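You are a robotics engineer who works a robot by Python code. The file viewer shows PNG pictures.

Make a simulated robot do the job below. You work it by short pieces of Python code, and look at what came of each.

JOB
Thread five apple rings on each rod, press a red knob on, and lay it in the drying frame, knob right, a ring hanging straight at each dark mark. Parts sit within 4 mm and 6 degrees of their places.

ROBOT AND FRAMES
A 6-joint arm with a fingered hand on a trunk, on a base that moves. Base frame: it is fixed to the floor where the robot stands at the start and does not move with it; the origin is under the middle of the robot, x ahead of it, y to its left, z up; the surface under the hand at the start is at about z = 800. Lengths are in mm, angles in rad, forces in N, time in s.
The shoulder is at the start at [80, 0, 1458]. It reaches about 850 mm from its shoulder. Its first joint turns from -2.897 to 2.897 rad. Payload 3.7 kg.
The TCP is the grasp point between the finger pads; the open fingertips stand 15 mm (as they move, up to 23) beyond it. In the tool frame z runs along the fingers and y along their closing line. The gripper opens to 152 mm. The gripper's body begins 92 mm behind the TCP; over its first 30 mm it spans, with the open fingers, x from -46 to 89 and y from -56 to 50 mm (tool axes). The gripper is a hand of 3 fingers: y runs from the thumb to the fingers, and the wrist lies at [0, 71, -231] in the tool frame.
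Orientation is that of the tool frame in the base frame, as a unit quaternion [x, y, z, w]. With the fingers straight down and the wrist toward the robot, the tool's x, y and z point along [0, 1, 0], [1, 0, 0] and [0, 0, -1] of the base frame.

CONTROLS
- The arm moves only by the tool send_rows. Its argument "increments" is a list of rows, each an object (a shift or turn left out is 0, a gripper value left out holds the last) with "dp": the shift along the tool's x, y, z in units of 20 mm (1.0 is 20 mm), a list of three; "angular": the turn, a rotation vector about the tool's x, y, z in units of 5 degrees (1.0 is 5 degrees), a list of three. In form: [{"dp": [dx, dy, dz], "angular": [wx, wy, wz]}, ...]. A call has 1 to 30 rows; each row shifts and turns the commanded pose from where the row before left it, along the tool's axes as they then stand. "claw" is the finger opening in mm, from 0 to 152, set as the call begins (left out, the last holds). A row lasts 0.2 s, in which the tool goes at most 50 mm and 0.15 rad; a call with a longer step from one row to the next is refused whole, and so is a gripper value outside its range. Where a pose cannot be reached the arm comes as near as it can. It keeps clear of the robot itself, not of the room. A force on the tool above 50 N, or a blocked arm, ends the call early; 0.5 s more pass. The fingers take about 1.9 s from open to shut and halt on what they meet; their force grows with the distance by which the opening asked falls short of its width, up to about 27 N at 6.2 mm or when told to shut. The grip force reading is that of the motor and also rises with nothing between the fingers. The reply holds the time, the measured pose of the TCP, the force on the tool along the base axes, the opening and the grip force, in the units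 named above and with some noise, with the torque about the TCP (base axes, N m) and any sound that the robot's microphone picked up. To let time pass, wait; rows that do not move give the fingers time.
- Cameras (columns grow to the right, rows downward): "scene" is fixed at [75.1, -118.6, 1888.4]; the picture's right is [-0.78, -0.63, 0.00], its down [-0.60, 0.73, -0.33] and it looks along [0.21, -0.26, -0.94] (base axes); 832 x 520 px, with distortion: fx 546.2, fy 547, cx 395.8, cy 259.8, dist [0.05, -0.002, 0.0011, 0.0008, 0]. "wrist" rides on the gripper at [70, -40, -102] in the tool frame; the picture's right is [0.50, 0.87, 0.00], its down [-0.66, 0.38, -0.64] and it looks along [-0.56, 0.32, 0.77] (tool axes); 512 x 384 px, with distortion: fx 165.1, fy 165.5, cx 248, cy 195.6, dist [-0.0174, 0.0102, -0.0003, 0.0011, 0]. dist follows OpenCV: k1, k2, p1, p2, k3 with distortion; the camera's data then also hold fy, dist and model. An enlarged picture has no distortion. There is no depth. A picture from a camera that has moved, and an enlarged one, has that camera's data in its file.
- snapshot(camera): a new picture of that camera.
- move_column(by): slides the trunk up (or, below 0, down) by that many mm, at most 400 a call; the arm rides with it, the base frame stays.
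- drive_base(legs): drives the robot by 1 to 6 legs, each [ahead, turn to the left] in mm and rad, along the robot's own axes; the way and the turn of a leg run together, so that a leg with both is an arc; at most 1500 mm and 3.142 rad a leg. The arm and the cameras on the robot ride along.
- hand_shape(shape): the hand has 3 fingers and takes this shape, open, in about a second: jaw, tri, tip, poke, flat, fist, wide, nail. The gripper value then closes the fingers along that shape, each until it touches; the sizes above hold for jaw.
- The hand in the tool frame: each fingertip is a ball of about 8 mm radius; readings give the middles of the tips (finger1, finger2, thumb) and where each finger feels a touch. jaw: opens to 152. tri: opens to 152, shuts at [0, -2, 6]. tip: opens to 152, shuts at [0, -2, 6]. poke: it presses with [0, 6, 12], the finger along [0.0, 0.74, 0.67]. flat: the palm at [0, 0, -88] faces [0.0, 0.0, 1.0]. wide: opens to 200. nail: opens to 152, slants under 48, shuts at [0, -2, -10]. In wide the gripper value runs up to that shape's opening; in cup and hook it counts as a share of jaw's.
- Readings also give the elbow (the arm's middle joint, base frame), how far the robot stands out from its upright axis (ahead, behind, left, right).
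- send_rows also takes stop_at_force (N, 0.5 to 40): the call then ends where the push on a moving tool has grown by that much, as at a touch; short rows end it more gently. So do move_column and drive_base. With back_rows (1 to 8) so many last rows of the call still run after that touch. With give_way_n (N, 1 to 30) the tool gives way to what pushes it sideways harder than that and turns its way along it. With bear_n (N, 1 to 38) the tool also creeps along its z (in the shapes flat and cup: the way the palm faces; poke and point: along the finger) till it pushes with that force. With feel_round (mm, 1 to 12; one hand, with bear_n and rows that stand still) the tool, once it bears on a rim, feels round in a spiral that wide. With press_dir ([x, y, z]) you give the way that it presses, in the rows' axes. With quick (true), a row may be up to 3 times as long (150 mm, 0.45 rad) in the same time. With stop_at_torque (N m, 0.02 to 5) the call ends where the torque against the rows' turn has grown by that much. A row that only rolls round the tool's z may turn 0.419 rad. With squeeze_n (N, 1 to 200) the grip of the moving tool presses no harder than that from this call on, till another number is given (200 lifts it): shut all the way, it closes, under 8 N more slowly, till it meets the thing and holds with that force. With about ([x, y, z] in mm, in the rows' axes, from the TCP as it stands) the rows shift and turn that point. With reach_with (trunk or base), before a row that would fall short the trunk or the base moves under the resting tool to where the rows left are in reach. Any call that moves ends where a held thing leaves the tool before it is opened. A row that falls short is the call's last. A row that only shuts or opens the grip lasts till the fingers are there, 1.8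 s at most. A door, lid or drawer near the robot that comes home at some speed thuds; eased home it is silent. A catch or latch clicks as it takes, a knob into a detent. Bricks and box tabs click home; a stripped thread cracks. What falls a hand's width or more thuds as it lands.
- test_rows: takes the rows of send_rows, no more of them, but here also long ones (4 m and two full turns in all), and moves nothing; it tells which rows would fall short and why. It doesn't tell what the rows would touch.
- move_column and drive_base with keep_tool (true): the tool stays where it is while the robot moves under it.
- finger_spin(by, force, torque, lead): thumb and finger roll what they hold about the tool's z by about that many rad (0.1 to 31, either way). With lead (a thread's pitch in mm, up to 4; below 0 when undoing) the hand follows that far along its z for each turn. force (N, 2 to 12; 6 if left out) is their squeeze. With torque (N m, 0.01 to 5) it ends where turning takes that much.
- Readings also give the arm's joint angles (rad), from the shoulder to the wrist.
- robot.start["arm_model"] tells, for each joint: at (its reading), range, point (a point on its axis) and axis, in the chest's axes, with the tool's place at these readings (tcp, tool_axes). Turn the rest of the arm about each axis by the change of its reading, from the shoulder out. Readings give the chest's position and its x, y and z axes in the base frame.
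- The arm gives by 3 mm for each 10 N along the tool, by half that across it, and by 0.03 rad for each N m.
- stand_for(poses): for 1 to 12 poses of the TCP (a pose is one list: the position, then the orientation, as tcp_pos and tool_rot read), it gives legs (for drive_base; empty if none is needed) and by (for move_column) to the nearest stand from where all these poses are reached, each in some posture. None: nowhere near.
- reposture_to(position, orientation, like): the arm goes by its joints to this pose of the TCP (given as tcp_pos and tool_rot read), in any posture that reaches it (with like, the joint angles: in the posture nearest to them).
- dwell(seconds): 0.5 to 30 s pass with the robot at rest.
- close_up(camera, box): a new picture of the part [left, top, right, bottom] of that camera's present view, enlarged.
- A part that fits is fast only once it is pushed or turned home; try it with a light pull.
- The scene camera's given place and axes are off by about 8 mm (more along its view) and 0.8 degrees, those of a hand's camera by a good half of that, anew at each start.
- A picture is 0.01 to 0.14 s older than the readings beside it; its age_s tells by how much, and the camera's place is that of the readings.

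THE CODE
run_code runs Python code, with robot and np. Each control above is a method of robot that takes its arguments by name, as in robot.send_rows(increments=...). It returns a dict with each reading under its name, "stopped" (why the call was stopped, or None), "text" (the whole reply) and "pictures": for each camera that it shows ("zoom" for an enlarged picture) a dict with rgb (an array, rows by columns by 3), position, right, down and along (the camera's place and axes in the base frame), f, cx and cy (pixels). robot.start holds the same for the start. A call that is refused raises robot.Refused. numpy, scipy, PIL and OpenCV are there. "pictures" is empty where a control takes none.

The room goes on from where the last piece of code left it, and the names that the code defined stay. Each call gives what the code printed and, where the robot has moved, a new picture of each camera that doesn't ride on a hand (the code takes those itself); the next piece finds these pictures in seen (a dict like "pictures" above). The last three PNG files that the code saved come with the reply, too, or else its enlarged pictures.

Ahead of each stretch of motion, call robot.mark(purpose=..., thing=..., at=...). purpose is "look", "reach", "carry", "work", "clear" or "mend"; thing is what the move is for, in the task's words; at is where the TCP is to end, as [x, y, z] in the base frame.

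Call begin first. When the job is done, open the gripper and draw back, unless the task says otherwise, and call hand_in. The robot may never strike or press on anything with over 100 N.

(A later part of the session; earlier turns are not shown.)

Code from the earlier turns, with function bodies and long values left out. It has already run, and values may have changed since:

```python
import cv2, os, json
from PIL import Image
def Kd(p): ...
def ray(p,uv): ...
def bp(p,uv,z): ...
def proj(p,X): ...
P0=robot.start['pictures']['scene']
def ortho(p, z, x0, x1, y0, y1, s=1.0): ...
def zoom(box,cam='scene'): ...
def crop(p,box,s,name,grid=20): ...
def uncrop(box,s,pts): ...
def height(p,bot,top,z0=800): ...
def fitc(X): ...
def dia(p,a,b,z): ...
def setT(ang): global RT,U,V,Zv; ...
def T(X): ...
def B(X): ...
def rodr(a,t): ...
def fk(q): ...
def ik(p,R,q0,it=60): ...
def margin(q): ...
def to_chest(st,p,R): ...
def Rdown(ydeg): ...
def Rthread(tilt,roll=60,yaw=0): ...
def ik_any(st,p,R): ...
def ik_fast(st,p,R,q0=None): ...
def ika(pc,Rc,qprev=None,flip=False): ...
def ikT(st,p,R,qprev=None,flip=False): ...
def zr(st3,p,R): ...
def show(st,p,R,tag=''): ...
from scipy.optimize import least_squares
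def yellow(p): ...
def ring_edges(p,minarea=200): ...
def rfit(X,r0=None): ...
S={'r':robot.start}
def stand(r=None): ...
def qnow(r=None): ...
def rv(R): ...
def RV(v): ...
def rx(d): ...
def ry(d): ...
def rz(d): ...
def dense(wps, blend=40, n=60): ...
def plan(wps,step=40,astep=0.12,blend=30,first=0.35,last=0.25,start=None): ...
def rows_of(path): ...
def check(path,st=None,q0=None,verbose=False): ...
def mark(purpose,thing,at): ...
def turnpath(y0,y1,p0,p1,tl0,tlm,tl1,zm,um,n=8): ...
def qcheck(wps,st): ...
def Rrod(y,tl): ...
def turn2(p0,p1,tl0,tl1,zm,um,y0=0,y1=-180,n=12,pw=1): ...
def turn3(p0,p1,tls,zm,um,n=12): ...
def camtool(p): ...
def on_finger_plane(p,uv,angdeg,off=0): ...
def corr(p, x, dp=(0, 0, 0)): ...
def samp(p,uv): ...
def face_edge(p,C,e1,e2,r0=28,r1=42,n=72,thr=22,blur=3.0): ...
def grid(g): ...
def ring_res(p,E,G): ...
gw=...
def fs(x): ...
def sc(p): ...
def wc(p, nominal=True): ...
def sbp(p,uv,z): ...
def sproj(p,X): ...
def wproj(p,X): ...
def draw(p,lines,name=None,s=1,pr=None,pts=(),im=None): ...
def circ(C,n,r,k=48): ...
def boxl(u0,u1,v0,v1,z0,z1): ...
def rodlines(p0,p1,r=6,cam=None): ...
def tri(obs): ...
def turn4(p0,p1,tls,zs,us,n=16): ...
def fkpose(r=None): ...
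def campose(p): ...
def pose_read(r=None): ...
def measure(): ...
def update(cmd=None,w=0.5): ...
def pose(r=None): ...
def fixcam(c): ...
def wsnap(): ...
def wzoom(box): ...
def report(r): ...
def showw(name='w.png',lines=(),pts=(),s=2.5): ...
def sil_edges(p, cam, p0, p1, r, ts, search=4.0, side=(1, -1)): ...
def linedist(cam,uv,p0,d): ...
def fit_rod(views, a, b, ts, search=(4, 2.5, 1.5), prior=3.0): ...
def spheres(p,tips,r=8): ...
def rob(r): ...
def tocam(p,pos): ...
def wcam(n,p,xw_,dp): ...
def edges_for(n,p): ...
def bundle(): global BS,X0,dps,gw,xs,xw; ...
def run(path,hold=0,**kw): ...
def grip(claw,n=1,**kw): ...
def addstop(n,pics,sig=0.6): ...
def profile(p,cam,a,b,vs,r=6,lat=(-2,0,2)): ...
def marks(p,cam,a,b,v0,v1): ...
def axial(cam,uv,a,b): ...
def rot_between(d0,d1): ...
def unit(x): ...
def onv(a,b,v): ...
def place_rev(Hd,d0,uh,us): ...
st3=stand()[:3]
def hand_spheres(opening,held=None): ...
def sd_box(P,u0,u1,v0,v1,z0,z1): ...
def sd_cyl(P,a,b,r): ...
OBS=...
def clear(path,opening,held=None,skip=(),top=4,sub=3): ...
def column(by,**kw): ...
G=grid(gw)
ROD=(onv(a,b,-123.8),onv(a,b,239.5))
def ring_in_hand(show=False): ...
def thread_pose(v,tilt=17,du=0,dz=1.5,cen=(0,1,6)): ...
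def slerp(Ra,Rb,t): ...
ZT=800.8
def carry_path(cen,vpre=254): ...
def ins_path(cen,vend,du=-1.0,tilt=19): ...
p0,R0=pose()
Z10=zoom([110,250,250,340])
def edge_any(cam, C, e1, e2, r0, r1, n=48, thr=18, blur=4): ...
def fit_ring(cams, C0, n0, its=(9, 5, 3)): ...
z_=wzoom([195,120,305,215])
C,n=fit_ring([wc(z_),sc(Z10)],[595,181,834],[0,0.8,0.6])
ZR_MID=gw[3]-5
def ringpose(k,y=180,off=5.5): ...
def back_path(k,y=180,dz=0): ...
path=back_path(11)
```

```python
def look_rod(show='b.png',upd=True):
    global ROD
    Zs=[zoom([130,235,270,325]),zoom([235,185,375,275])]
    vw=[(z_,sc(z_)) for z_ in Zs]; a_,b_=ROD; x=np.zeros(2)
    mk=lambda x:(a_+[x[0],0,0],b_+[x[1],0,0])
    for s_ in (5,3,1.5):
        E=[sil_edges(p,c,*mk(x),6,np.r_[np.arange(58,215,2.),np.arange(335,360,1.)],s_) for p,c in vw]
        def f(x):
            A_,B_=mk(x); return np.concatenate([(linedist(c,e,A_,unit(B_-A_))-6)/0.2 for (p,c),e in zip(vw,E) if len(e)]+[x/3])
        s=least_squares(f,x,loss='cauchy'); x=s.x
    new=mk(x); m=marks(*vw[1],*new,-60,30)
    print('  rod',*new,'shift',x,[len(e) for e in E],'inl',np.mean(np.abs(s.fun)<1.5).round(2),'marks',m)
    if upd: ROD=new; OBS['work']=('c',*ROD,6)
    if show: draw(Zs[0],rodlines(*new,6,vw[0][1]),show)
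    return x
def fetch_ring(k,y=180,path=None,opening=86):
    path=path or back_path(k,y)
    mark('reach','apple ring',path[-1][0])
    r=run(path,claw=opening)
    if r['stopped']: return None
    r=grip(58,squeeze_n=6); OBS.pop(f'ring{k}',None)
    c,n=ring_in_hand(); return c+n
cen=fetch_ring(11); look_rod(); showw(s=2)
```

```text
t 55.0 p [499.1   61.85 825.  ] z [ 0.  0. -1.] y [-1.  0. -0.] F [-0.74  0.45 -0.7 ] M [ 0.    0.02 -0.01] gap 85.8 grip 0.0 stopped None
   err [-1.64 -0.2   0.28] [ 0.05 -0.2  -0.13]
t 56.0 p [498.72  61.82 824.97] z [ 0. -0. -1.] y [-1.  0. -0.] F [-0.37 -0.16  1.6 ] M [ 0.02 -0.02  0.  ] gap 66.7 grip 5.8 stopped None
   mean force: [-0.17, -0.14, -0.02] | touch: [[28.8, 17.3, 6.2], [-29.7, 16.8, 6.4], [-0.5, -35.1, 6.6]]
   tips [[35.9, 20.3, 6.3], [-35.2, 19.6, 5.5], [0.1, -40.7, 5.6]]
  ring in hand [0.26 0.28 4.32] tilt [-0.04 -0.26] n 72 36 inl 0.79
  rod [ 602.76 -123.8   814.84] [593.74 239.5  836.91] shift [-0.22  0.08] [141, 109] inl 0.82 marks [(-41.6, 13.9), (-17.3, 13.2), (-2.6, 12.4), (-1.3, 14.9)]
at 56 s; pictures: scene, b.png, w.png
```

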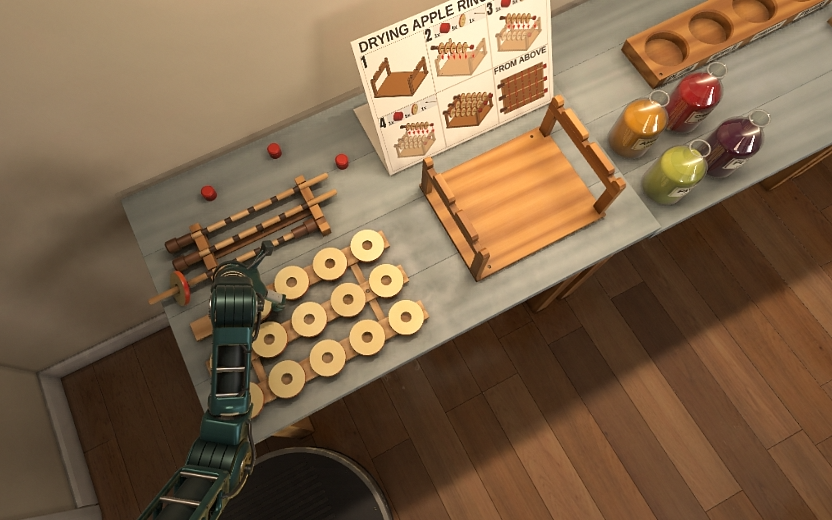

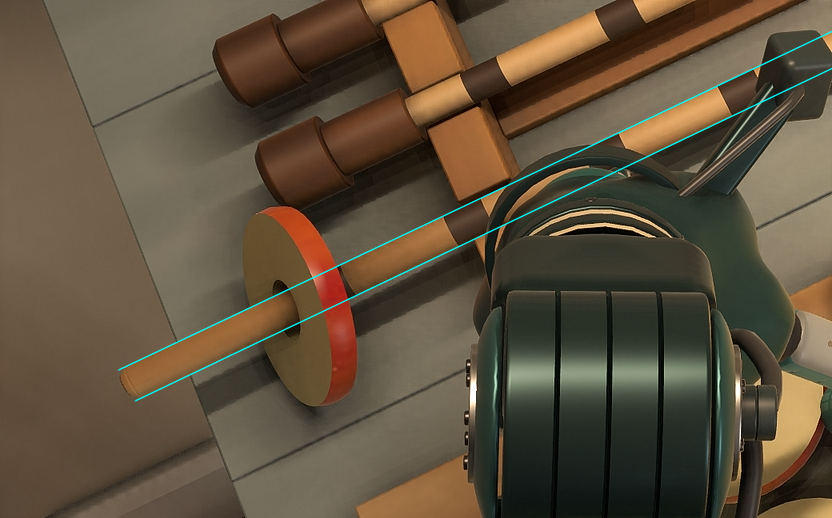

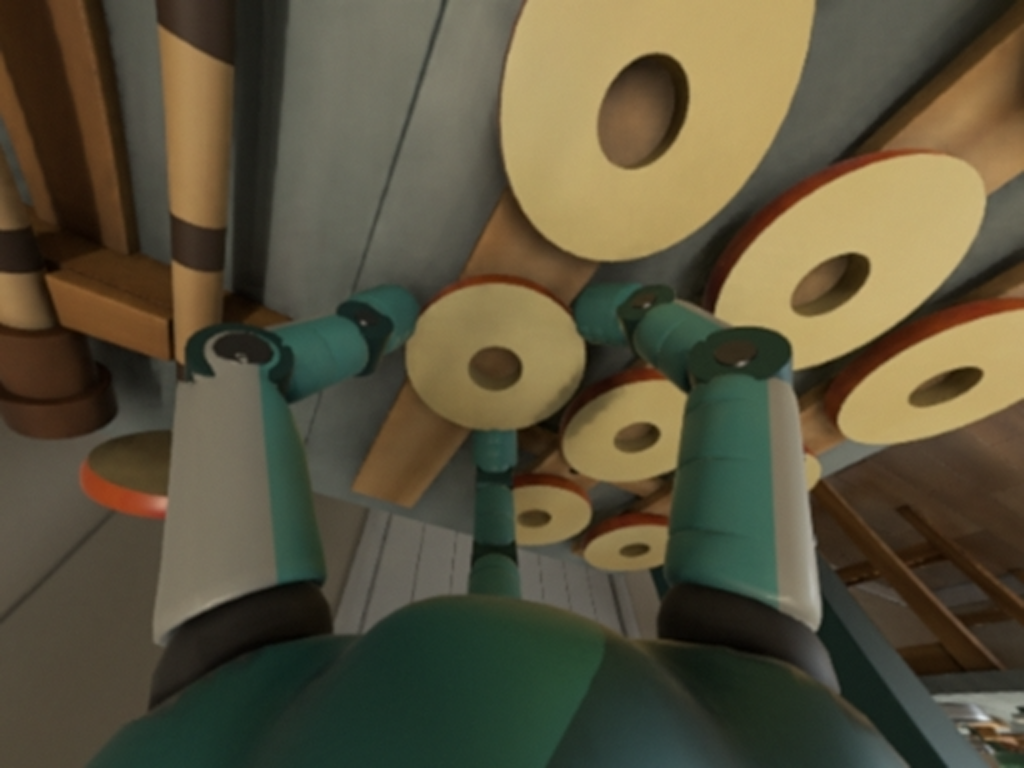

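```python
def thread_ring(cen,vend,du=-1.0,tilt=19):
    path=carry_path(cen); q=check(path)
    if q is None: return None
    clear(path[1:],66,'ring',top=3)
    mark('carry','apple ring',path[-1][0])
    r=run(path)
    if r['stopped']: return r
    path=ins_path(cen,vend,du,tilt)
    mark('work','apple ring',path[-1][0])
    r=run(path,stop_at_force=4)
    Zs=zoom([110,250,250,340]); Image.fromarray(Zs['rgb']).save('a.png'); showw(s=2)
    return r
r=thread_ring(cen,189)
```

```text
rows 15 margin 0.27 at (6, [4, 18, 120, -14, -100, 148]) elbow z 917 min elbow bend 1.10 max dq 0.18 end q [-23.  29.  63. -60. -75. 154.]
  clear [('slat2', (10.7, 0, 6)), ('ring6', (12.2, 0, 26)), ('bunch', (12.2, 2, 13))]
t 59.4 p [593.52 259.66 839.1 ] z [ 0.02 -0.98 -0.21] y [-0.86 -0.13  0.49] F [ 0.11 -0.5   0.9 ] M [-0.02  0.01  0.  ] gap 65.9 grip 6.1 stopped None
   touch: [[30.7, 18.0, 6.3], [-29.5, 16.9, 5.5], [0.7, -34.7, 6.1]]
   err [0.42 1.07 0.73] [0.34 0.4  0.09]
t 62.7 p [594.19 194.13 837.43] z [ 0.02 -0.95 -0.32] y [-0.86 -0.18  0.47] F [-0.09 -0.04 -0.6 ] M [ 0.   -0.03  0.  ] gap 66.0 grip 5.8 stopped None
   touch: [[29.8, 18.2, 6.3], [-30.0, 17.0, 5.8], [-0.2, -34.9, 5.9]]
   err [ 0.57 -0.07 -0.87] [-0.19  0.03 -0.21]
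at 63 s; pictures: scene, a.png, w.png
```

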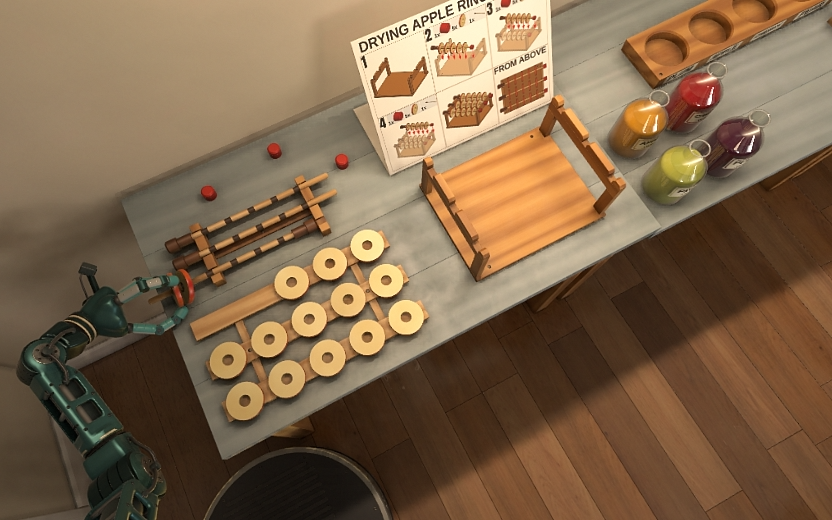

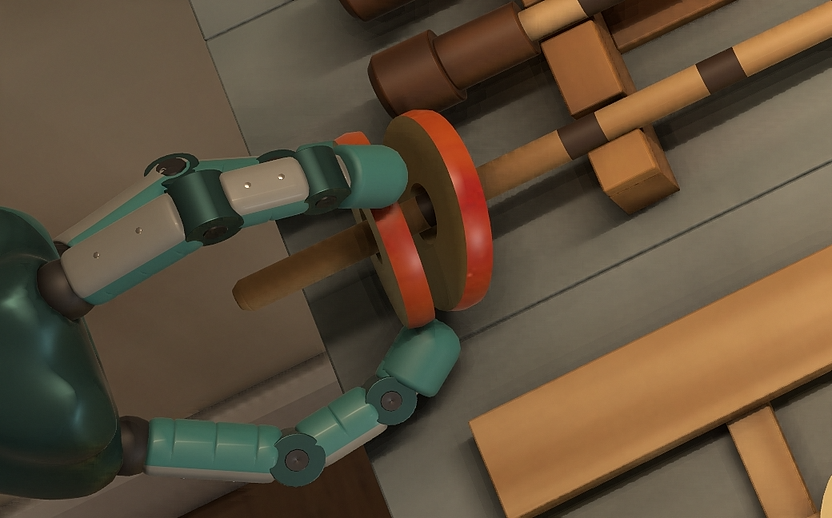

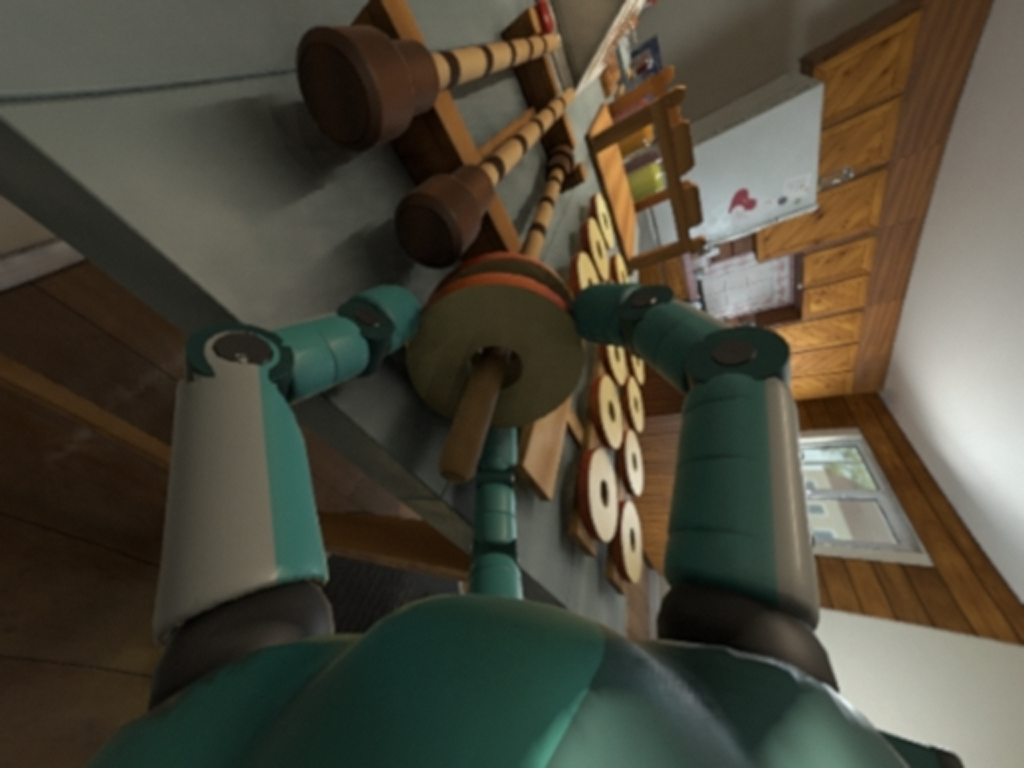

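```python
def release_ring():
    mark('clear','apple ring',pose()[0]+[0,34,8]); return grip(77)
release_ring()
path=back_path(12); check(path); clear(path[2:],86,top=3)
cen=fetch_ring(12,path=path); x=look_rod()
if cen is not None and abs(x).max()<3: r=thread_ring(cen,191)
```

```text
t 63.8 p [594.27 194.14 837.34] z [ 0.02 -0.95 -0.32] y [-0.86 -0.18  0.47] F [-0.2   0.46 -0.5 ] M [-0.06  0.01  0.01] gap 75.9 grip 0.0 stopped None
   mean force: [0.17, -0.01, -0.04]
   tips [[39.1, 22.3, 5.6], [-40.4, 23.3, 6.1], [-0.3, -46.2, 6.3]]
rows 17 margin 0.12 at (9, [4, 20, 125, -10, -108, 150]) elbow z 925 min elbow bend 1.32 max dq 0.17 end q [ 44.  32.  86.  27. -88. 141.]
  clear [('ring12', (1.0, 14, 12)), ('slat2', (3.5, 14, 0)), ('ring13', (6.5, 14, 1))]
t 67.6 p [499.26 -24.52 824.72] z [ 0. -0. -1.] y [-1.   -0.01 -0.  ] F [ 0.22 -0.01  0.4 ] M [-0.01 -0.01 -0.03] gap 85.4 grip 0.1 stopped None
   err [-0.34 -1.26 -0.53] [-0.11 -0.28  0.29]
t 68.6 p [499.13 -24.66 824.6 ] z [ 0. -0. -1.] y [-1.   -0.01 -0.  ] F [ 0.58  0.68 -0.3 ] M [-0.02  0.02  0.01] gap 65.7 grip 6.3 stopped None
   mean force: [-0.04, -0.08, 0.08] | touch: [[30.4, 17.4, 6.9], [-29.6, 16.5, 5.9], [0.2, -35.4, 6.1]]
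   tips [[35.6, 21.0, 5.3], [-36.1, 21.2, 6.0], [0.4, -40.3, 6.6]]
  ring in hand [0.36 0.4  3.64] tilt [-0.87 -0.13] n 72 36 inl 0.85
  rod [ 602.28 -123.8   814.84] [593.91 239.5  836.91] shift [-0.48  0.17] [149, 111] inl 0.8 marks [(9.7, 14.8)]
rows 15 margin 0.22 at (5, [19, 22, 119, 2, -102, 147]) elbow z 917 min elbow bend 1.09 max dq 0.19 end q [-23.  29.  63. -60. -75. 154.]
  clear [('slat2', (10.9, 0, 6)), ('ring7', (12.9, 0, 26)), ('ring13', (13.7, 0, 0))]
t 72.1 p [594.42 259.1  839.04] z [ 0.02 -0.98 -0.22] y [-0.86 -0.13  0.49] F [-0.03  0.32 -0.6 ] M [-0.02  0.04 -0.01] gap 65.6 grip 5.9 stopped None
   touch: [[29.8, 16.8, 6.2], [-30.2, 17.1, 5.8], [-0.7, -35.3, 5.5]]
   err [2.19 1.28 1.4 ] [ 0.5   0.17 -0.18]
t 75.3 p [594.77 195.38 837.62] z [ 0.02 -0.95 -0.32] y [-0.87 -0.18  0.47] F [-0.17  0.14 -0.4 ] M [ 0.01 -0.02 -0.02] gap 65.6 grip 6.3 stopped None
   touch: [[30.2, 16.4, 5.2], [-30.0, 17.2, 6.5], [0.0, -35.1, 6.0]]
   err [ 1.88 -0.52  0.38] [-0.5  -0.4  -0.21]
at 75 s; pictures: scene, b.png, a.png, w.png
```

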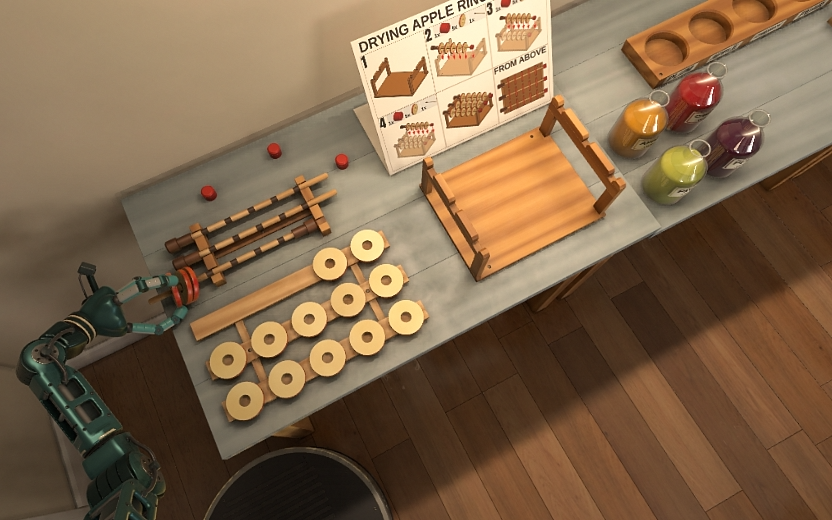

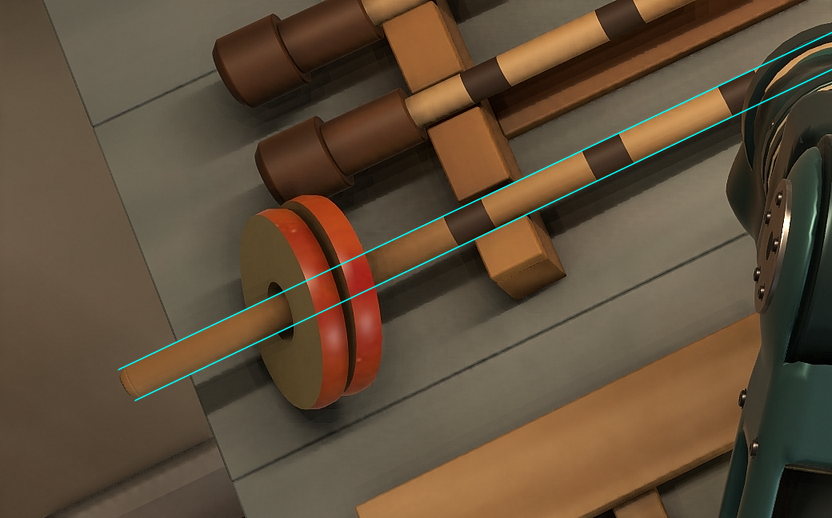

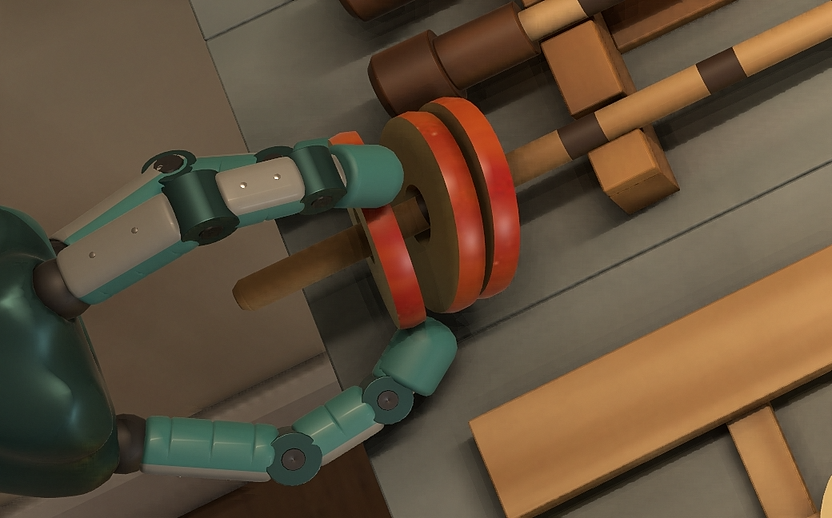

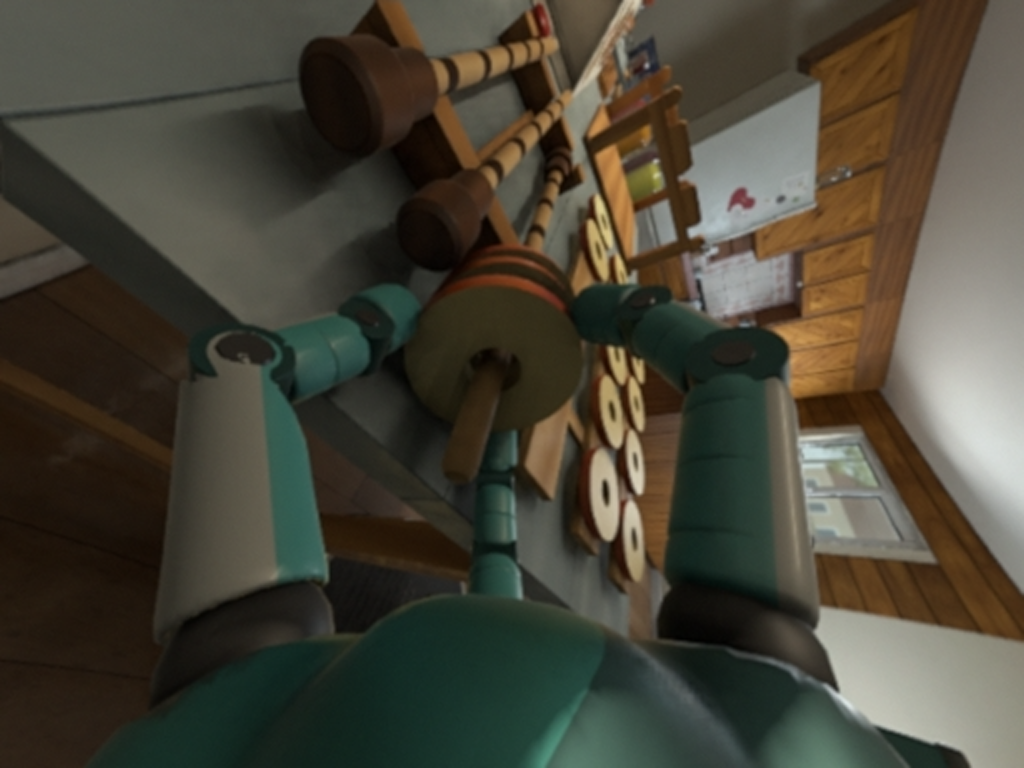

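```python
def ringpose(k,y=180,off=5.5):
    return np.array([G[k][0]-off,G[k][1],ZR_MID+6.7]),Rdown(y)
release_ring()
path=back_path(13); check(path); clear(path[2:],86,top=3)
cen=fetch_ring(13,path=path); x=look_rod()
if cen is not None and abs(x).max()<3: r=thread_ring(cen,195)
```

```text
t 76.5 p [595.24 195.25 838.  ] z [ 0.02 -0.95 -0.32] y [-0.86 -0.18  0.48] F [-0.17 -0.62 -0.3 ] M [-0.02  0.   -0.02] gap 76.4 grip 0.1 stopped None
   mean force: [-0.06, 0.14, -0.18]
   tips [[39.9, 23.7, 6.1], [-40.1, 22.6, 6.2], [-1.1, -47.8, 5.7]]
rows 19 margin 0.12 at (9, [5, 20, 125, -10, -108, 150]) elbow z 926 min elbow bend 1.11 max dq 0.20 end q [ 51.  44.  63.  31. -81. 131.]
  clear [('ring13', (1.0, 16, 12)), ('slat2', (4.1, 16, 0)), ('ring14', (6.9, 16, 1))]
t 80.8 p [ 499.53 -110.91  826.2 ] z [ 0.  0. -1.] y [-1. -0. -0.] F [ 0.28  0.12 -0.1 ] M [ 0.02 -0.01 -0.01] gap 86.1 grip 0.0 stopped None
   err [ 1.25 -2.37  1.72] [ 0.06 -0.23  0.28]
t 81.9 p [ 499.85 -111.39  826.63] z [ 0.  0. -1.] y [-1. -0. -0.] F [-0.33 -0.25  0.5 ] M [-0.02  0.04  0.  ] gap 65.5 grip 5.8 stopped None
   mean force: [0.24, -0.02, -0.09] | touch: [[31.2, 18.1, 5.5], [-30.7, 17.4, 6.0], [-0.3, -34.0, 5.9]]
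   tips [[35.8, 21.6, 6.9], [-34.9, 19.7, 6.0], [-1.3, -40.3, 5.4]]
  ring in hand [0.83 1.15 6.32] tilt [0.19 0.13] n 72 36 inl 0.8
  rod [ 602.25 -123.8   814.84] [593.91 239.5  836.91] shift [-0.03 -0.  ] [152, 119] inl 0.98 marks [(-41.7, 13.9), (10.2, 13.9)]
rows 17 margin 0.22 at (7, [20, 22, 119, 2, -102, 147]) elbow z 917 min elbow bend 1.08 max dq 0.23 end q [-24.  29.  62. -60. -75. 155.]
  clear [('slat2', (12.6, 0, 0)), ('ring14', (13.6, 0, 0)), ('work', (15.0, 12, 12))]
t 85.8 p [594.5  261.49 837.87] z [ 0.02 -0.98 -0.21] y [-0.86 -0.12  0.49] F [-0.68 -0.18 -0.1 ] M [0.02 0.01 0.06] gap 65.5 grip 6.0 stopped None
   touch: [[29.9, 18.2, 5.7], [-30.2, 16.9, 5.1], [-0.2, -34.3, 5.7]]
   err [ 1.48  0.15 -1.37] [ 0.08 -0.04 -0.15]
t 88.9 p [594.53 202.76 837.53] z [ 0.02 -0.95 -0.31] y [-0.86 -0.18  0.48] F [-0.87  0.5   0.  ] M [0.02 0.02 0.02] gap 65.5 grip 6.2 stopped None
   touch: [[29.7, 18.8, 6.4], [-30.1, 17.3, 6.4], [0.1, -34.2, 6.1]]
   err [ 0.55  1.16 -0.97] [-0.67  0.03  0.04]
at 89 s; pictures: scene, b.png, a.png, w.png
```

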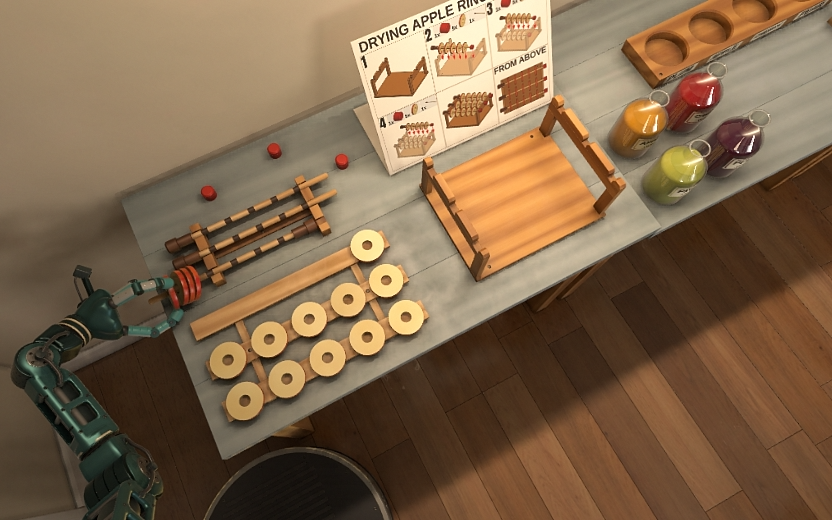

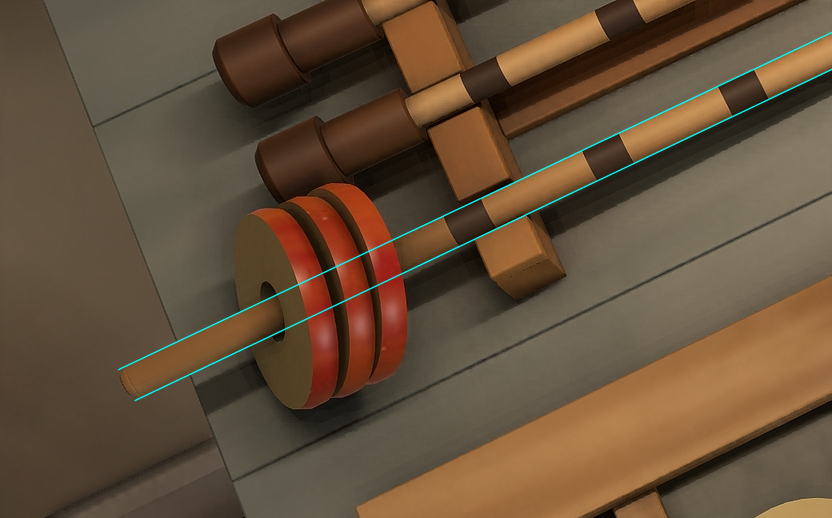

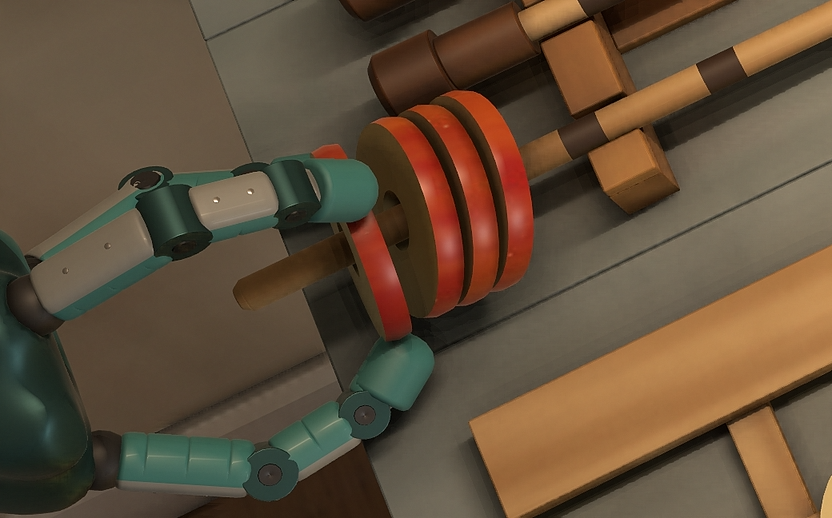

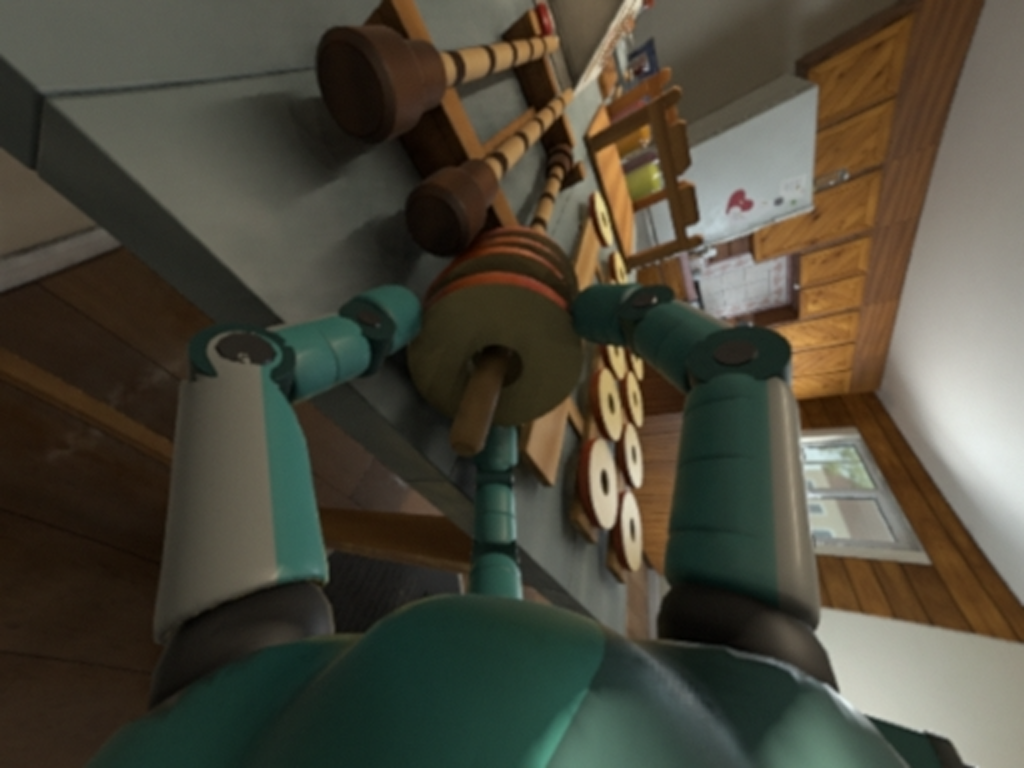

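```python
OBS['bunch']=('c',[596,118,ZT+33],[594.5,210,ZT+33],36)
def back_path(k,y=180,dz=0):
    p0,R0=pose(); pe,Re=ringpose(k,y); pe=pe+[0,0,dz]
    um=485 if pe[0]>480 else 478
    w=[(p0+[-1,34,8],R0),(p0+[-25,52,62],slerp(R0,Re,0.2)),(np.array([um,210,892]),slerp(R0,Re,0.55))]
    if pe[1]<0: w.append((np.array([(min(pe[0],490)+um)/2,60,878+dz]),slerp(R0,Re,0.9)))
    w+=[(pe+[0,0,34],Re),(pe,Re)]
    return plan(w,blend=26,step=42,astep=0.13,last=0.15)
def carry_path(cen,vpre=254):
    p0,R0=pose(); pe,Re=thread_pose(vpre,tilt=12,cen=cen,dz=0.3)
    w=[(p0+[0,0,30],R0)]
    if p0[1]<60: w.append((np.array([(min(p0[0],490)+490)/2,90,878]),slerp(R0,Re,0.2)))
    w+=[(np.array([492,220,882]),slerp(R0,Re,0.55)),(pe+[-16,26,16],slerp(R0,Re,0.95)),(pe,Re)]
    return plan(w,blend=30,step=42,astep=0.13)
path=back_path(5); check(path); clear(path[2:],86,top=4)
sv=S['est']; S['est']=ringpose(5); pth=carry_path(np.array([0.5,1,6])); S['est']=sv; check(pth,None,ikT(stand(),*pth[0])); clear(pth[1:],66,'ring',skip=('ring5',))
```

```text
rows 15 margin 0.14 at (10, [11, 13, 132, -3, -107, 154]) elbow z 902 min elbow bend 1.30 max dq 0.16 end q [ 32.   6. 128.  21. -99. 157.]
  clear [('ring5', (1.0, 12, 12)), ('slat1', (3.3, 12, 0)), ('ring6', (6.9, 12, 1)), ('table', (9.3, 12, 0))]
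rows 15 margin 0.17 at (2, [28, 10, 132, 17, -105, 159]) elbow z 900 min elbow bend 1.09 max dq 0.19 end q [-23.  29.  62. -60. -75. 155.]
  clear [('slat1', (11.0, 0, 6)), ('ring0', (13.4, 0, 26)), ('ring6', (14.1, 0, 0)), ('work', (14.5, 9, 12))]
at 89 s; pictures: none, as the robot has not moved
```

```python
release_ring()
path=back_path(5)
cen=fetch_ring(5,path=path); x=look_rod()
if cen is not None and abs(x).max()<3: r=thread_ring(cen,197)
```

```text
t 90.0 p [594.72 202.95 837.45] z [ 0.02 -0.95 -0.31] y [-0.86 -0.18  0.47] F [0.29 0.34 0.1 ] M [-0.02  0.    0.01] gap 75.6 grip 0.0 stopped None
   mean force: [0.19, 0.22, 0.05]
   tips [[40.6, 21.9, 6.4], [-39.7, 22.7, 6.1], [0.6, -46.9, 5.9]]
t 93.4 p [413.48 147.94 825.72] z [-0.    0.01 -1.  ] y [-1. -0.  0.] F [ 1.06 -0.2  -0.4 ] M [-0.02 -0.01  0.  ] gap 85.5 grip 0.0 stopped None
   err [-1.37 -0.74  0.33] [0.48 0.28 0.02]
t 94.4 p [413.27 147.75 825.85] z [-0.    0.01 -1.  ] y [-1.  0.  0.] F [-0.32  0.73  0.6 ] M [ 0.   -0.01 -0.01] gap 65.7 grip 6.3 stopped None
   mean force: [0.1, -0.12, 0.24] | touch: [[30.1, 17.2, 6.5], [-29.8, 18.7, 5.6], [0.0, -34.7, 6.2]]
   tips [[36.4, 21.9, 4.9], [-36.1, 21.5, 6.3], [-0.1, -41.1, 5.8]]
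  ring in hand [0.18 0.59 5.77] tilt [0.56 0.36] n 72 36 inl 0.85
  rod [ 602.72 -123.8   814.84] [593.65 239.5  836.91] shift [ 0.47 -0.26] [153, 114] inl 0.97 marks [(-41.9, 13.9), (10.0, 14.0)]
rows 15 margin 0.16 at (2, [28, 10, 132, 17, -106, 159]) elbow z 900 min elbow bend 1.09 max dq 0.18 end q [-24.  29.  63. -60. -75. 154.]
  clear [('slat1', (11.4, 0, 0)), ('ring0', (13.1, 0, 26)), ('ring6', (14.2, 0, 0))]
t 97.9 p [594.42 261.38 839.25] z [ 0.03 -0.98 -0.21] y [-0.87 -0.13  0.48] F [ 0.01 -0.54 -0.1 ] M [ 0.02  0.02 -0.02] gap 64.9 grip 6.5 stopped None
   touch: [[29.3, 17.1, 5.3], [-30.0, 18.2, 5.5], [0.5, -34.6, 5.9]]
   err [2.55 1.88 0.56] [-0.   -0.29  0.1 ]
t 100.8 p [593.99 203.15 838.69] z [ 0.02 -0.95 -0.32] y [-0.86 -0.18  0.48] F [-0.08  0.18 -0.5 ] M [ 0.01  0.   -0.01] gap 64.9 grip 6.0 stopped None
   touch: [[30.0, 17.4, 6.6], [-29.3, 18.4, 5.7], [0.0, -35.1, 5.8]]
   err [ 0.11 -1.17  0.24] [-0.28  0.14 -0.12]
at 101 s; pictures: scene, b.png, a.png, w.png
```

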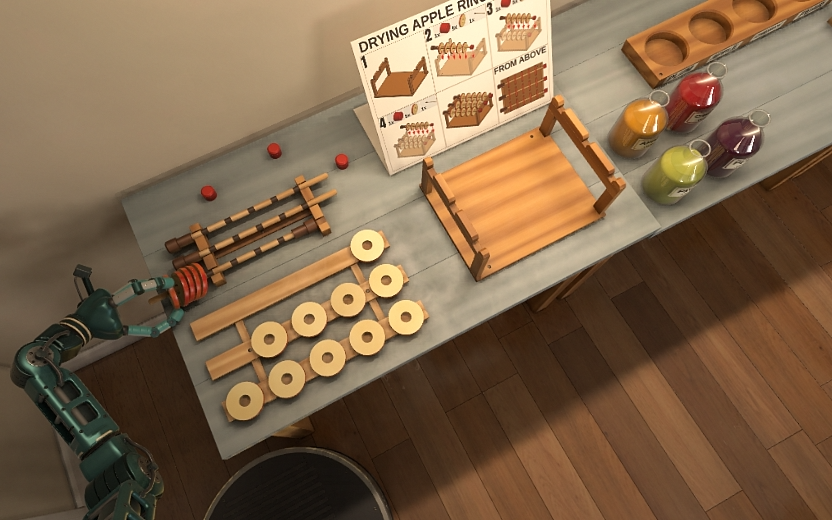

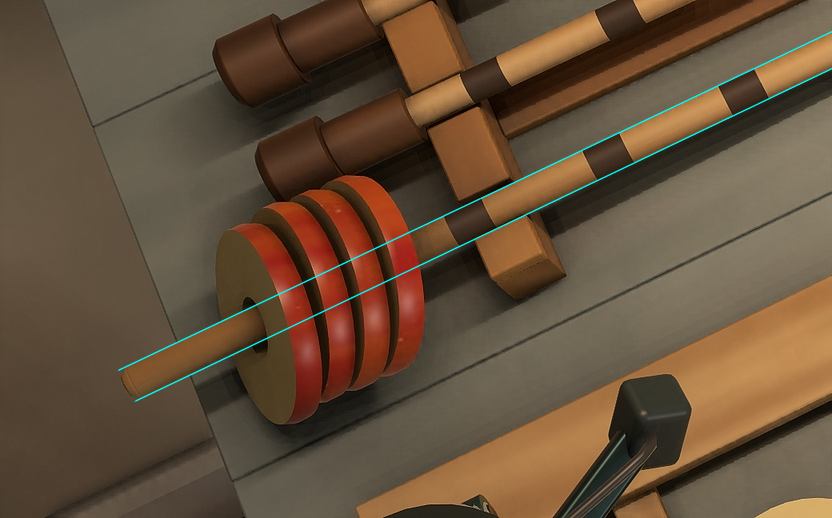

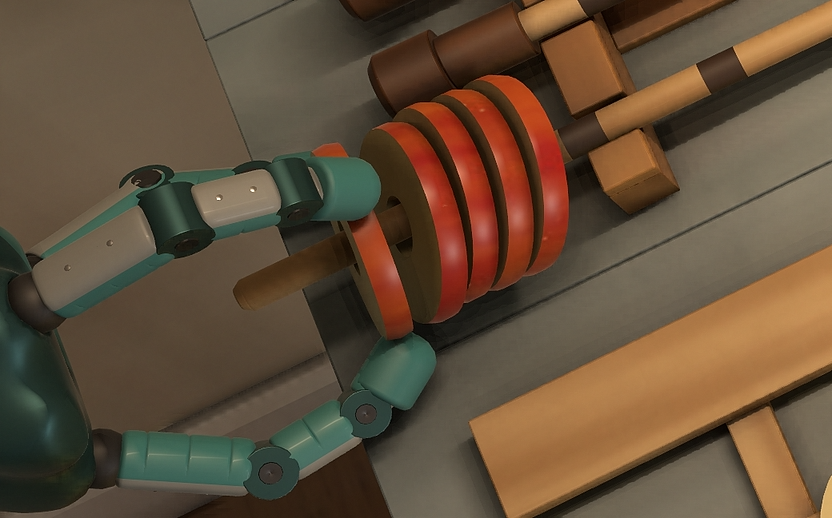

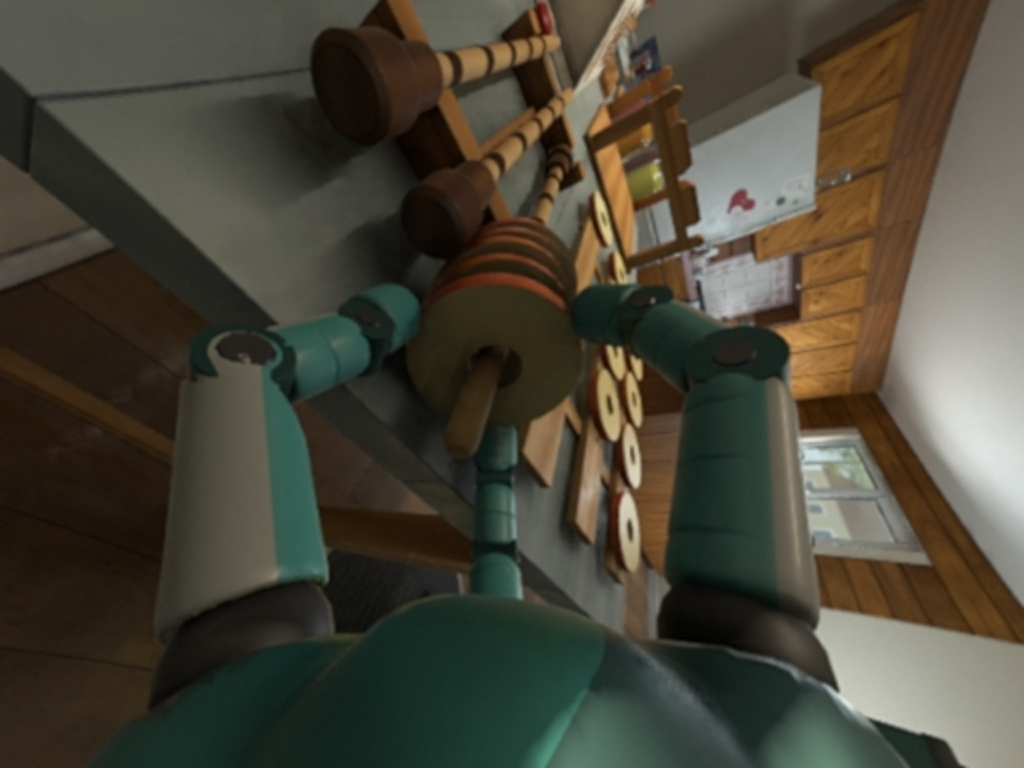

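```python
def red_mask(p):
    g=p['rgb'].astype(float)+1
    return (g[...,0]>1.9*g[...,1])&(g[...,0]>1.9*g[...,2])&(g[...,0]>35)
def knob_model(C,n,L=24.0,r=14.0,ch=2.0):
    # C: centre of the open end, n: towards the cap
    n=unit(n); return np.vstack([circ(C,n,r),circ(C+n*(L-ch),n,r),circ(C+n*L,n,r-ch)])
def sil_pts(p,uv0):
    m=red_mask(p).astype(np.uint8); m=cv2.morphologyEx(m,cv2.MORPH_CLOSE,np.ones((5,5),np.uint8))
    cs,_=cv2.findContours(m,cv2.RETR_EXTERNAL,cv2.CHAIN_APPROX_NONE)
    c=max(cs,key=lambda c:cv2.pointPolygonTest(c,tuple(map(float,uv0)),True)); return c[:,0].astype(float)
def hull_dist(cam,X,pts):
    uv=proj(cam,B(X)); from scipy.spatial import ConvexHull
    h=ConvexHull(uv); return (pts@h.equations[:,:2].T+h.equations[:,2]).max(1)
KN={}
ims=[]
for name,guess in (('k1',[776,52]),('k2',[802,-115]),('k3',[709,-237])):
    c=sproj(P0,[[*guess,ZT+12]])[0]; z_=zoom([c[0]-70,c[1]-44,c[0]+70,c[1]+44]); cam=sc(z_)
    pts=sil_pts(z_,proj(cam,B([[*guess,ZT+12]]))[0])
    s=least_squares(lambda x:hull_dist(cam,knob_model(np.array([x[0],x[1],ZT]),[0,0,1],x[2],x[3]),pts)+0.5,[*guess,24,14],loss='cauchy')
    KN[name]=np.array([*s.x[:2],ZT]); print(name,s.x,np.median(np.abs(s.fun)))
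    C=KN[name]; im=draw(z_,[circ(C,[0,0,1],s.x[3]),circ(C+[0,0,s.x[2]],[0,0,1],s.x[3]-2)],s=3); u0=(proj(cam,B(C+[0,0,12]))[0]*3).astype(int); ims.append(im[u0[1]-200:u0[1]+200,u0[0]-200:u0[0]+200])
Image.fromarray(np.hstack(ims)).save('a.png')
k=KN['k1']; sh=np.array([105,300.]); bear=np.degrees(np.arctan2(k[1]-sh[1],k[0]-sh[0])); print(bear,np.linalg.norm(k[:2]-sh))
def Rknob(y,tl,bear): 
    ax=np.array([np.sin(np.radians(bear)),-np.cos(np.radians(bear)),0]); return RV(ax*np.radians(tl))@Rdown(y)
for z in (1233,1150,1100,1060):
    print(z,[(tl,tuple(map(float,qcheck([(k+[0,0,21],Rknob(174,tl,bear))],(*st3,z))))) for tl in (8,12,16,20,25)])
```

```text
k1 [777.47  51.89  23.34  13.59] 0.3794665873525531
k2 [ 806.65 -115.79   23.17   13.62] 0.3746964267570263
k3 [ 711.42 -237.07   23.24   13.7 ] 0.31123727890841657
-20.25199490473139 716.7821444253783
1233 [(8, (-9.0, 0.0)), (12, (-9.0, 0.0)), (16, (-9.0, 0.0)), (20, (-9.0, 0.0)), (25, (0.44, 0.48))]
1150 [(8, (-9.0, 0.0)), (12, (-9.0, 0.0)), (16, (0.28, 0.55)), (20, (0.27, 0.74)), (25, (0.29, 0.88))]
1100 [(8, (-9.0, 0.0)), (12, (0.24, 0.41)), (16, (0.22, 0.69)), (20, (0.22, 0.85)), (25, (0.23, 0.99))]
1060 [(8, (-9.0, 0.0)), (12, (0.21, 0.5)), (16, (0.19, 0.75)), (20, (0.19, 0.9)), (25, (0.2, 1.04))]
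at 101 s; pictures: a.png
```

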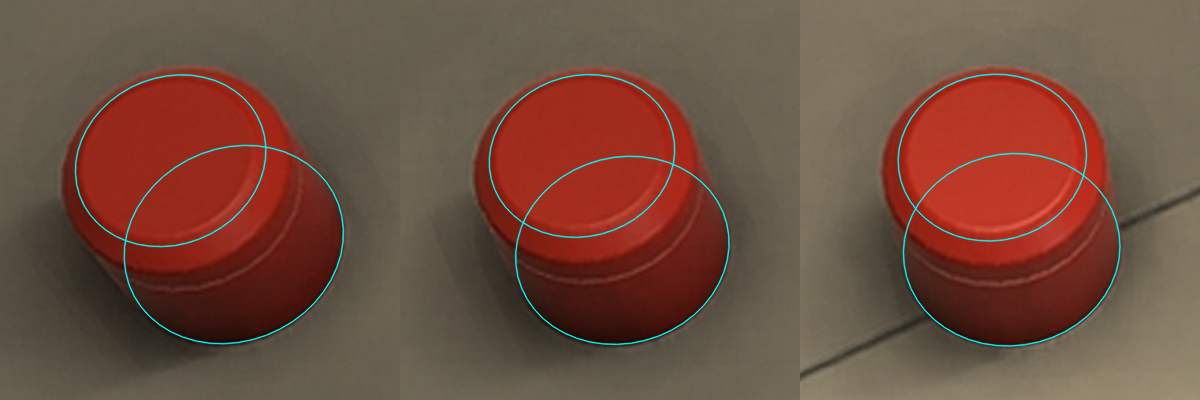

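```python
def armclear(path,st=None,q0=None,top=3):
    st=st or stand(); q=qnow() if q0 is None else q0; best={}
    for i,(p,R) in enumerate(path):
        q=ikT(st,p,R,q)
        if q is None: return
        J=fk(q)[2]@rz(np.degrees(st[2])).T+[st[0],st[1],st[3]]
        P=np.array([J[1]+(J[2]-J[1])*t for t in (0.5,0.75,1)]+[J[2]+(J[4]-J[2])*t for t in (0.25,0.5,0.75,1)])
        for n,o in OBS.items():
            d=(sd_box(P,*o[1:]) if o[0]=='b' else sd_cyl(P,*o[1:]))-68; j=np.argmin(d)
            if n not in best or d[j]<best[n][0]: best[n]=(round(float(d[j])),i,int(j))
    print('  arm',sorted(best.items(),key=lambda x:x[1][0])[:top])
for n,k in KN.items(): OBS[n]=('c',k,k+[0,0,24.5],14)
OBS['bunch']=('c',[596,112,ZT+33],[594.5,210,ZT+33],36)
Rk=Rknob(174,15,bear); pk=KN['k1']+[0,0,12.5]-Rk@[0,0,6]
p0,R0=pose(); DZ=113
pre=pk-Rk[:,2]*32
w=[(p0+[-1,34,8],R0),(p0+[0,50,80],slerp(R0,Rk,0.25)),(np.array([650,190,975]),slerp(R0,Rk,0.7)),(pre+[0,0,DZ],Rk)]
path=plan(w,blend=30,step=42,astep=0.13); check(path); clear(path[2:],60); armclear(path)
stl=(*st3,1233-DZ)
pth=plan([(pk,Rk)],start=(pre,Rk),step=10); check(pth,stl,ikT(stl,pre,Rk)); clear(pth,50,top=5); armclear(pth,stl,ikT(stl,pre,Rk))
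pe,Re=thread_pose(262,3.6,0,0,(0,0,6))
def knob_back(pk,Rk,pe,Re):
    return plan([(pk+[-8,3,35],Rk),(np.array([680,190,890]),slerp(Rk,Re,0.45)),(pe+[25,35,35],slerp(Rk,Re,0.9)),(pe+[0,12,3],Re),(pe,Re)],start=(pk,Rk),blend=28,step=42,astep=0.13)
pth=knob_back(pk,Rk,pe,Re); check(pth,stl,ikT(stl,pk,Rk)); clear(pth[1:],26,'knob',skip=('k1',),top=5); armclear(pth,stl,ikT(stl,pk,Rk))
```

```text
rows 15 margin 0.17 at (12, [15, 53, 72, 3, -73, 162]) elbow z 937 min elbow bend 0.79 max dq 0.21 end q [ 21.  64.  45.  13. -56. 161.]
  clear [('bunch', (12.6, 0, 0)), ('work', (17.3, 0, 12)), ('wall', (25.4, 12, 15)), ('table', (27.4, 0, 6))]
  arm [('table', (110, 0, 2)), ('slat0', (133, 0, 2)), ('ring0', (135, 0, 2))]
rows 6 margin 0.20 at (1, [21, 64, 45, 13, -55, 161]) elbow z 1001 min elbow bend 0.61 max dq 0.05 end q [ 21.  65.  35.  14. -48. 158.]
  clear [('table', (-3.0, 5, 6)), ('k1', (7.0, 4, 12)), ('wall', (18.9, 5, 15)), ('barL', (21.4, 5, 9)), ('rod3', (29.5, 5, 3))]
  arm [('bunch', (83, 6, 5)), ('ring0', (114, 0, 2)), ('h2', (116, 6, 6))]
rows 16 margin 0.18 at (3, [16, 58, 61, 2, -67, 162]) elbow z 843 min elbow bend 0.61 max dq 0.19 end q [-26.  30.  77. -65. -85. 137.]
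  clear [('work', (3.5, 14, 22)), ('table', (7.6, 0, 22)), ('h3', (11.7, 4, 6)), ('barL', (19.5, 2, 6)), ('rod3', (19.7, 4, 6))]
  arm [('table', (76, 6, 2)), ('slat1', (79, 5, 2)), ('ring0', (83, 4, 2))]
at 101 s; pictures: none, as the robot has not moved
```

```python
release_ring()
pk=KN['k1']+[0,0,14.5]-Rk@[0,0,6]; pre=pk-Rk[:,2]*32
p0,R0=pose()
w=[(p0+[-1,34,8],R0),(p0+[0,50,80],slerp(R0,Rk,0.25)),(np.array([650,190,975]),slerp(R0,Rk,0.7)),(pre+[0,0,DZ],Rk)]
path=plan(w,blend=30,step=42,astep=0.13); check(path); clear(path[2:],77)
mark('reach','red knob',pk)
r=run(path)
x=look_rod()
column(-DZ)
k=KN['k1']; z_=wzoom([190,90,310,200]); draw(z_,[circ(k,[0,0,1],14),circ(k+[0,0,24.5],[0,0,1],11),circ(k+[0,0,21.5],[0,0,1],14)],'a.png',1.6); showw(s=2)
```

```text
t 102.0 p [594.02 202.88 838.79] z [ 0.02 -0.95 -0.32] y [-0.86 -0.18  0.48] F [0.  0.  0.1] M [ 0.04 -0.01 -0.01] gap 76.3 grip 0.1 stopped None
   mean force: [0.18, 0.14, -0.16]
   tips [[40.3, 22.5, 6.0], [-40.0, 22.9, 6.3], [1.0, -46.8, 6.4]]
rows 15 margin 0.17 at (12, [15, 53, 73, 3, -73, 162]) elbow z 937 min elbow bend 0.79 max dq 0.21 end q [ 21.  64.  45.  13. -56. 161.]
  clear [('bunch', (19.1, 0, 0)), ('wall', (23.2, 12, 15)), ('table', (24.1, 0, 6)), ('work', (24.7, 0, 6))]
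t 105.4 p [768.07  54.81 964.38] z [ 0.24 -0.08 -0.97] y [-0.96  0.1  -0.25] F [ 0.45 -0.03 -0.8 ] M [-0.03 -0.06  0.  ] gap 76.5 grip 0.1 stopped None
   err [-0.51 -1.38 -1.8 ] [ 0.58  0.27 -0.22]
  rod [ 602.37 -123.8   814.84] [593.78 239.5  836.91] shift [-0.35  0.13] [114, 119] inl 0.93 marks [(-41.9, 13.9), (10.0, 13.9)]
t 107.3 p [768.29  54.14 851.26] z [ 0.24 -0.08 -0.97] y [-0.96  0.1  -0.25] F [ 0.41 -0.7  -0.7 ] M [ 0.    0.   -0.04] gap 76.4 grip 0.0 stopped None
   stand [  23.77  300.78   -0.01 1121.3 ]
at 107 s; pictures: scene, b.png, a.png, w.png
```

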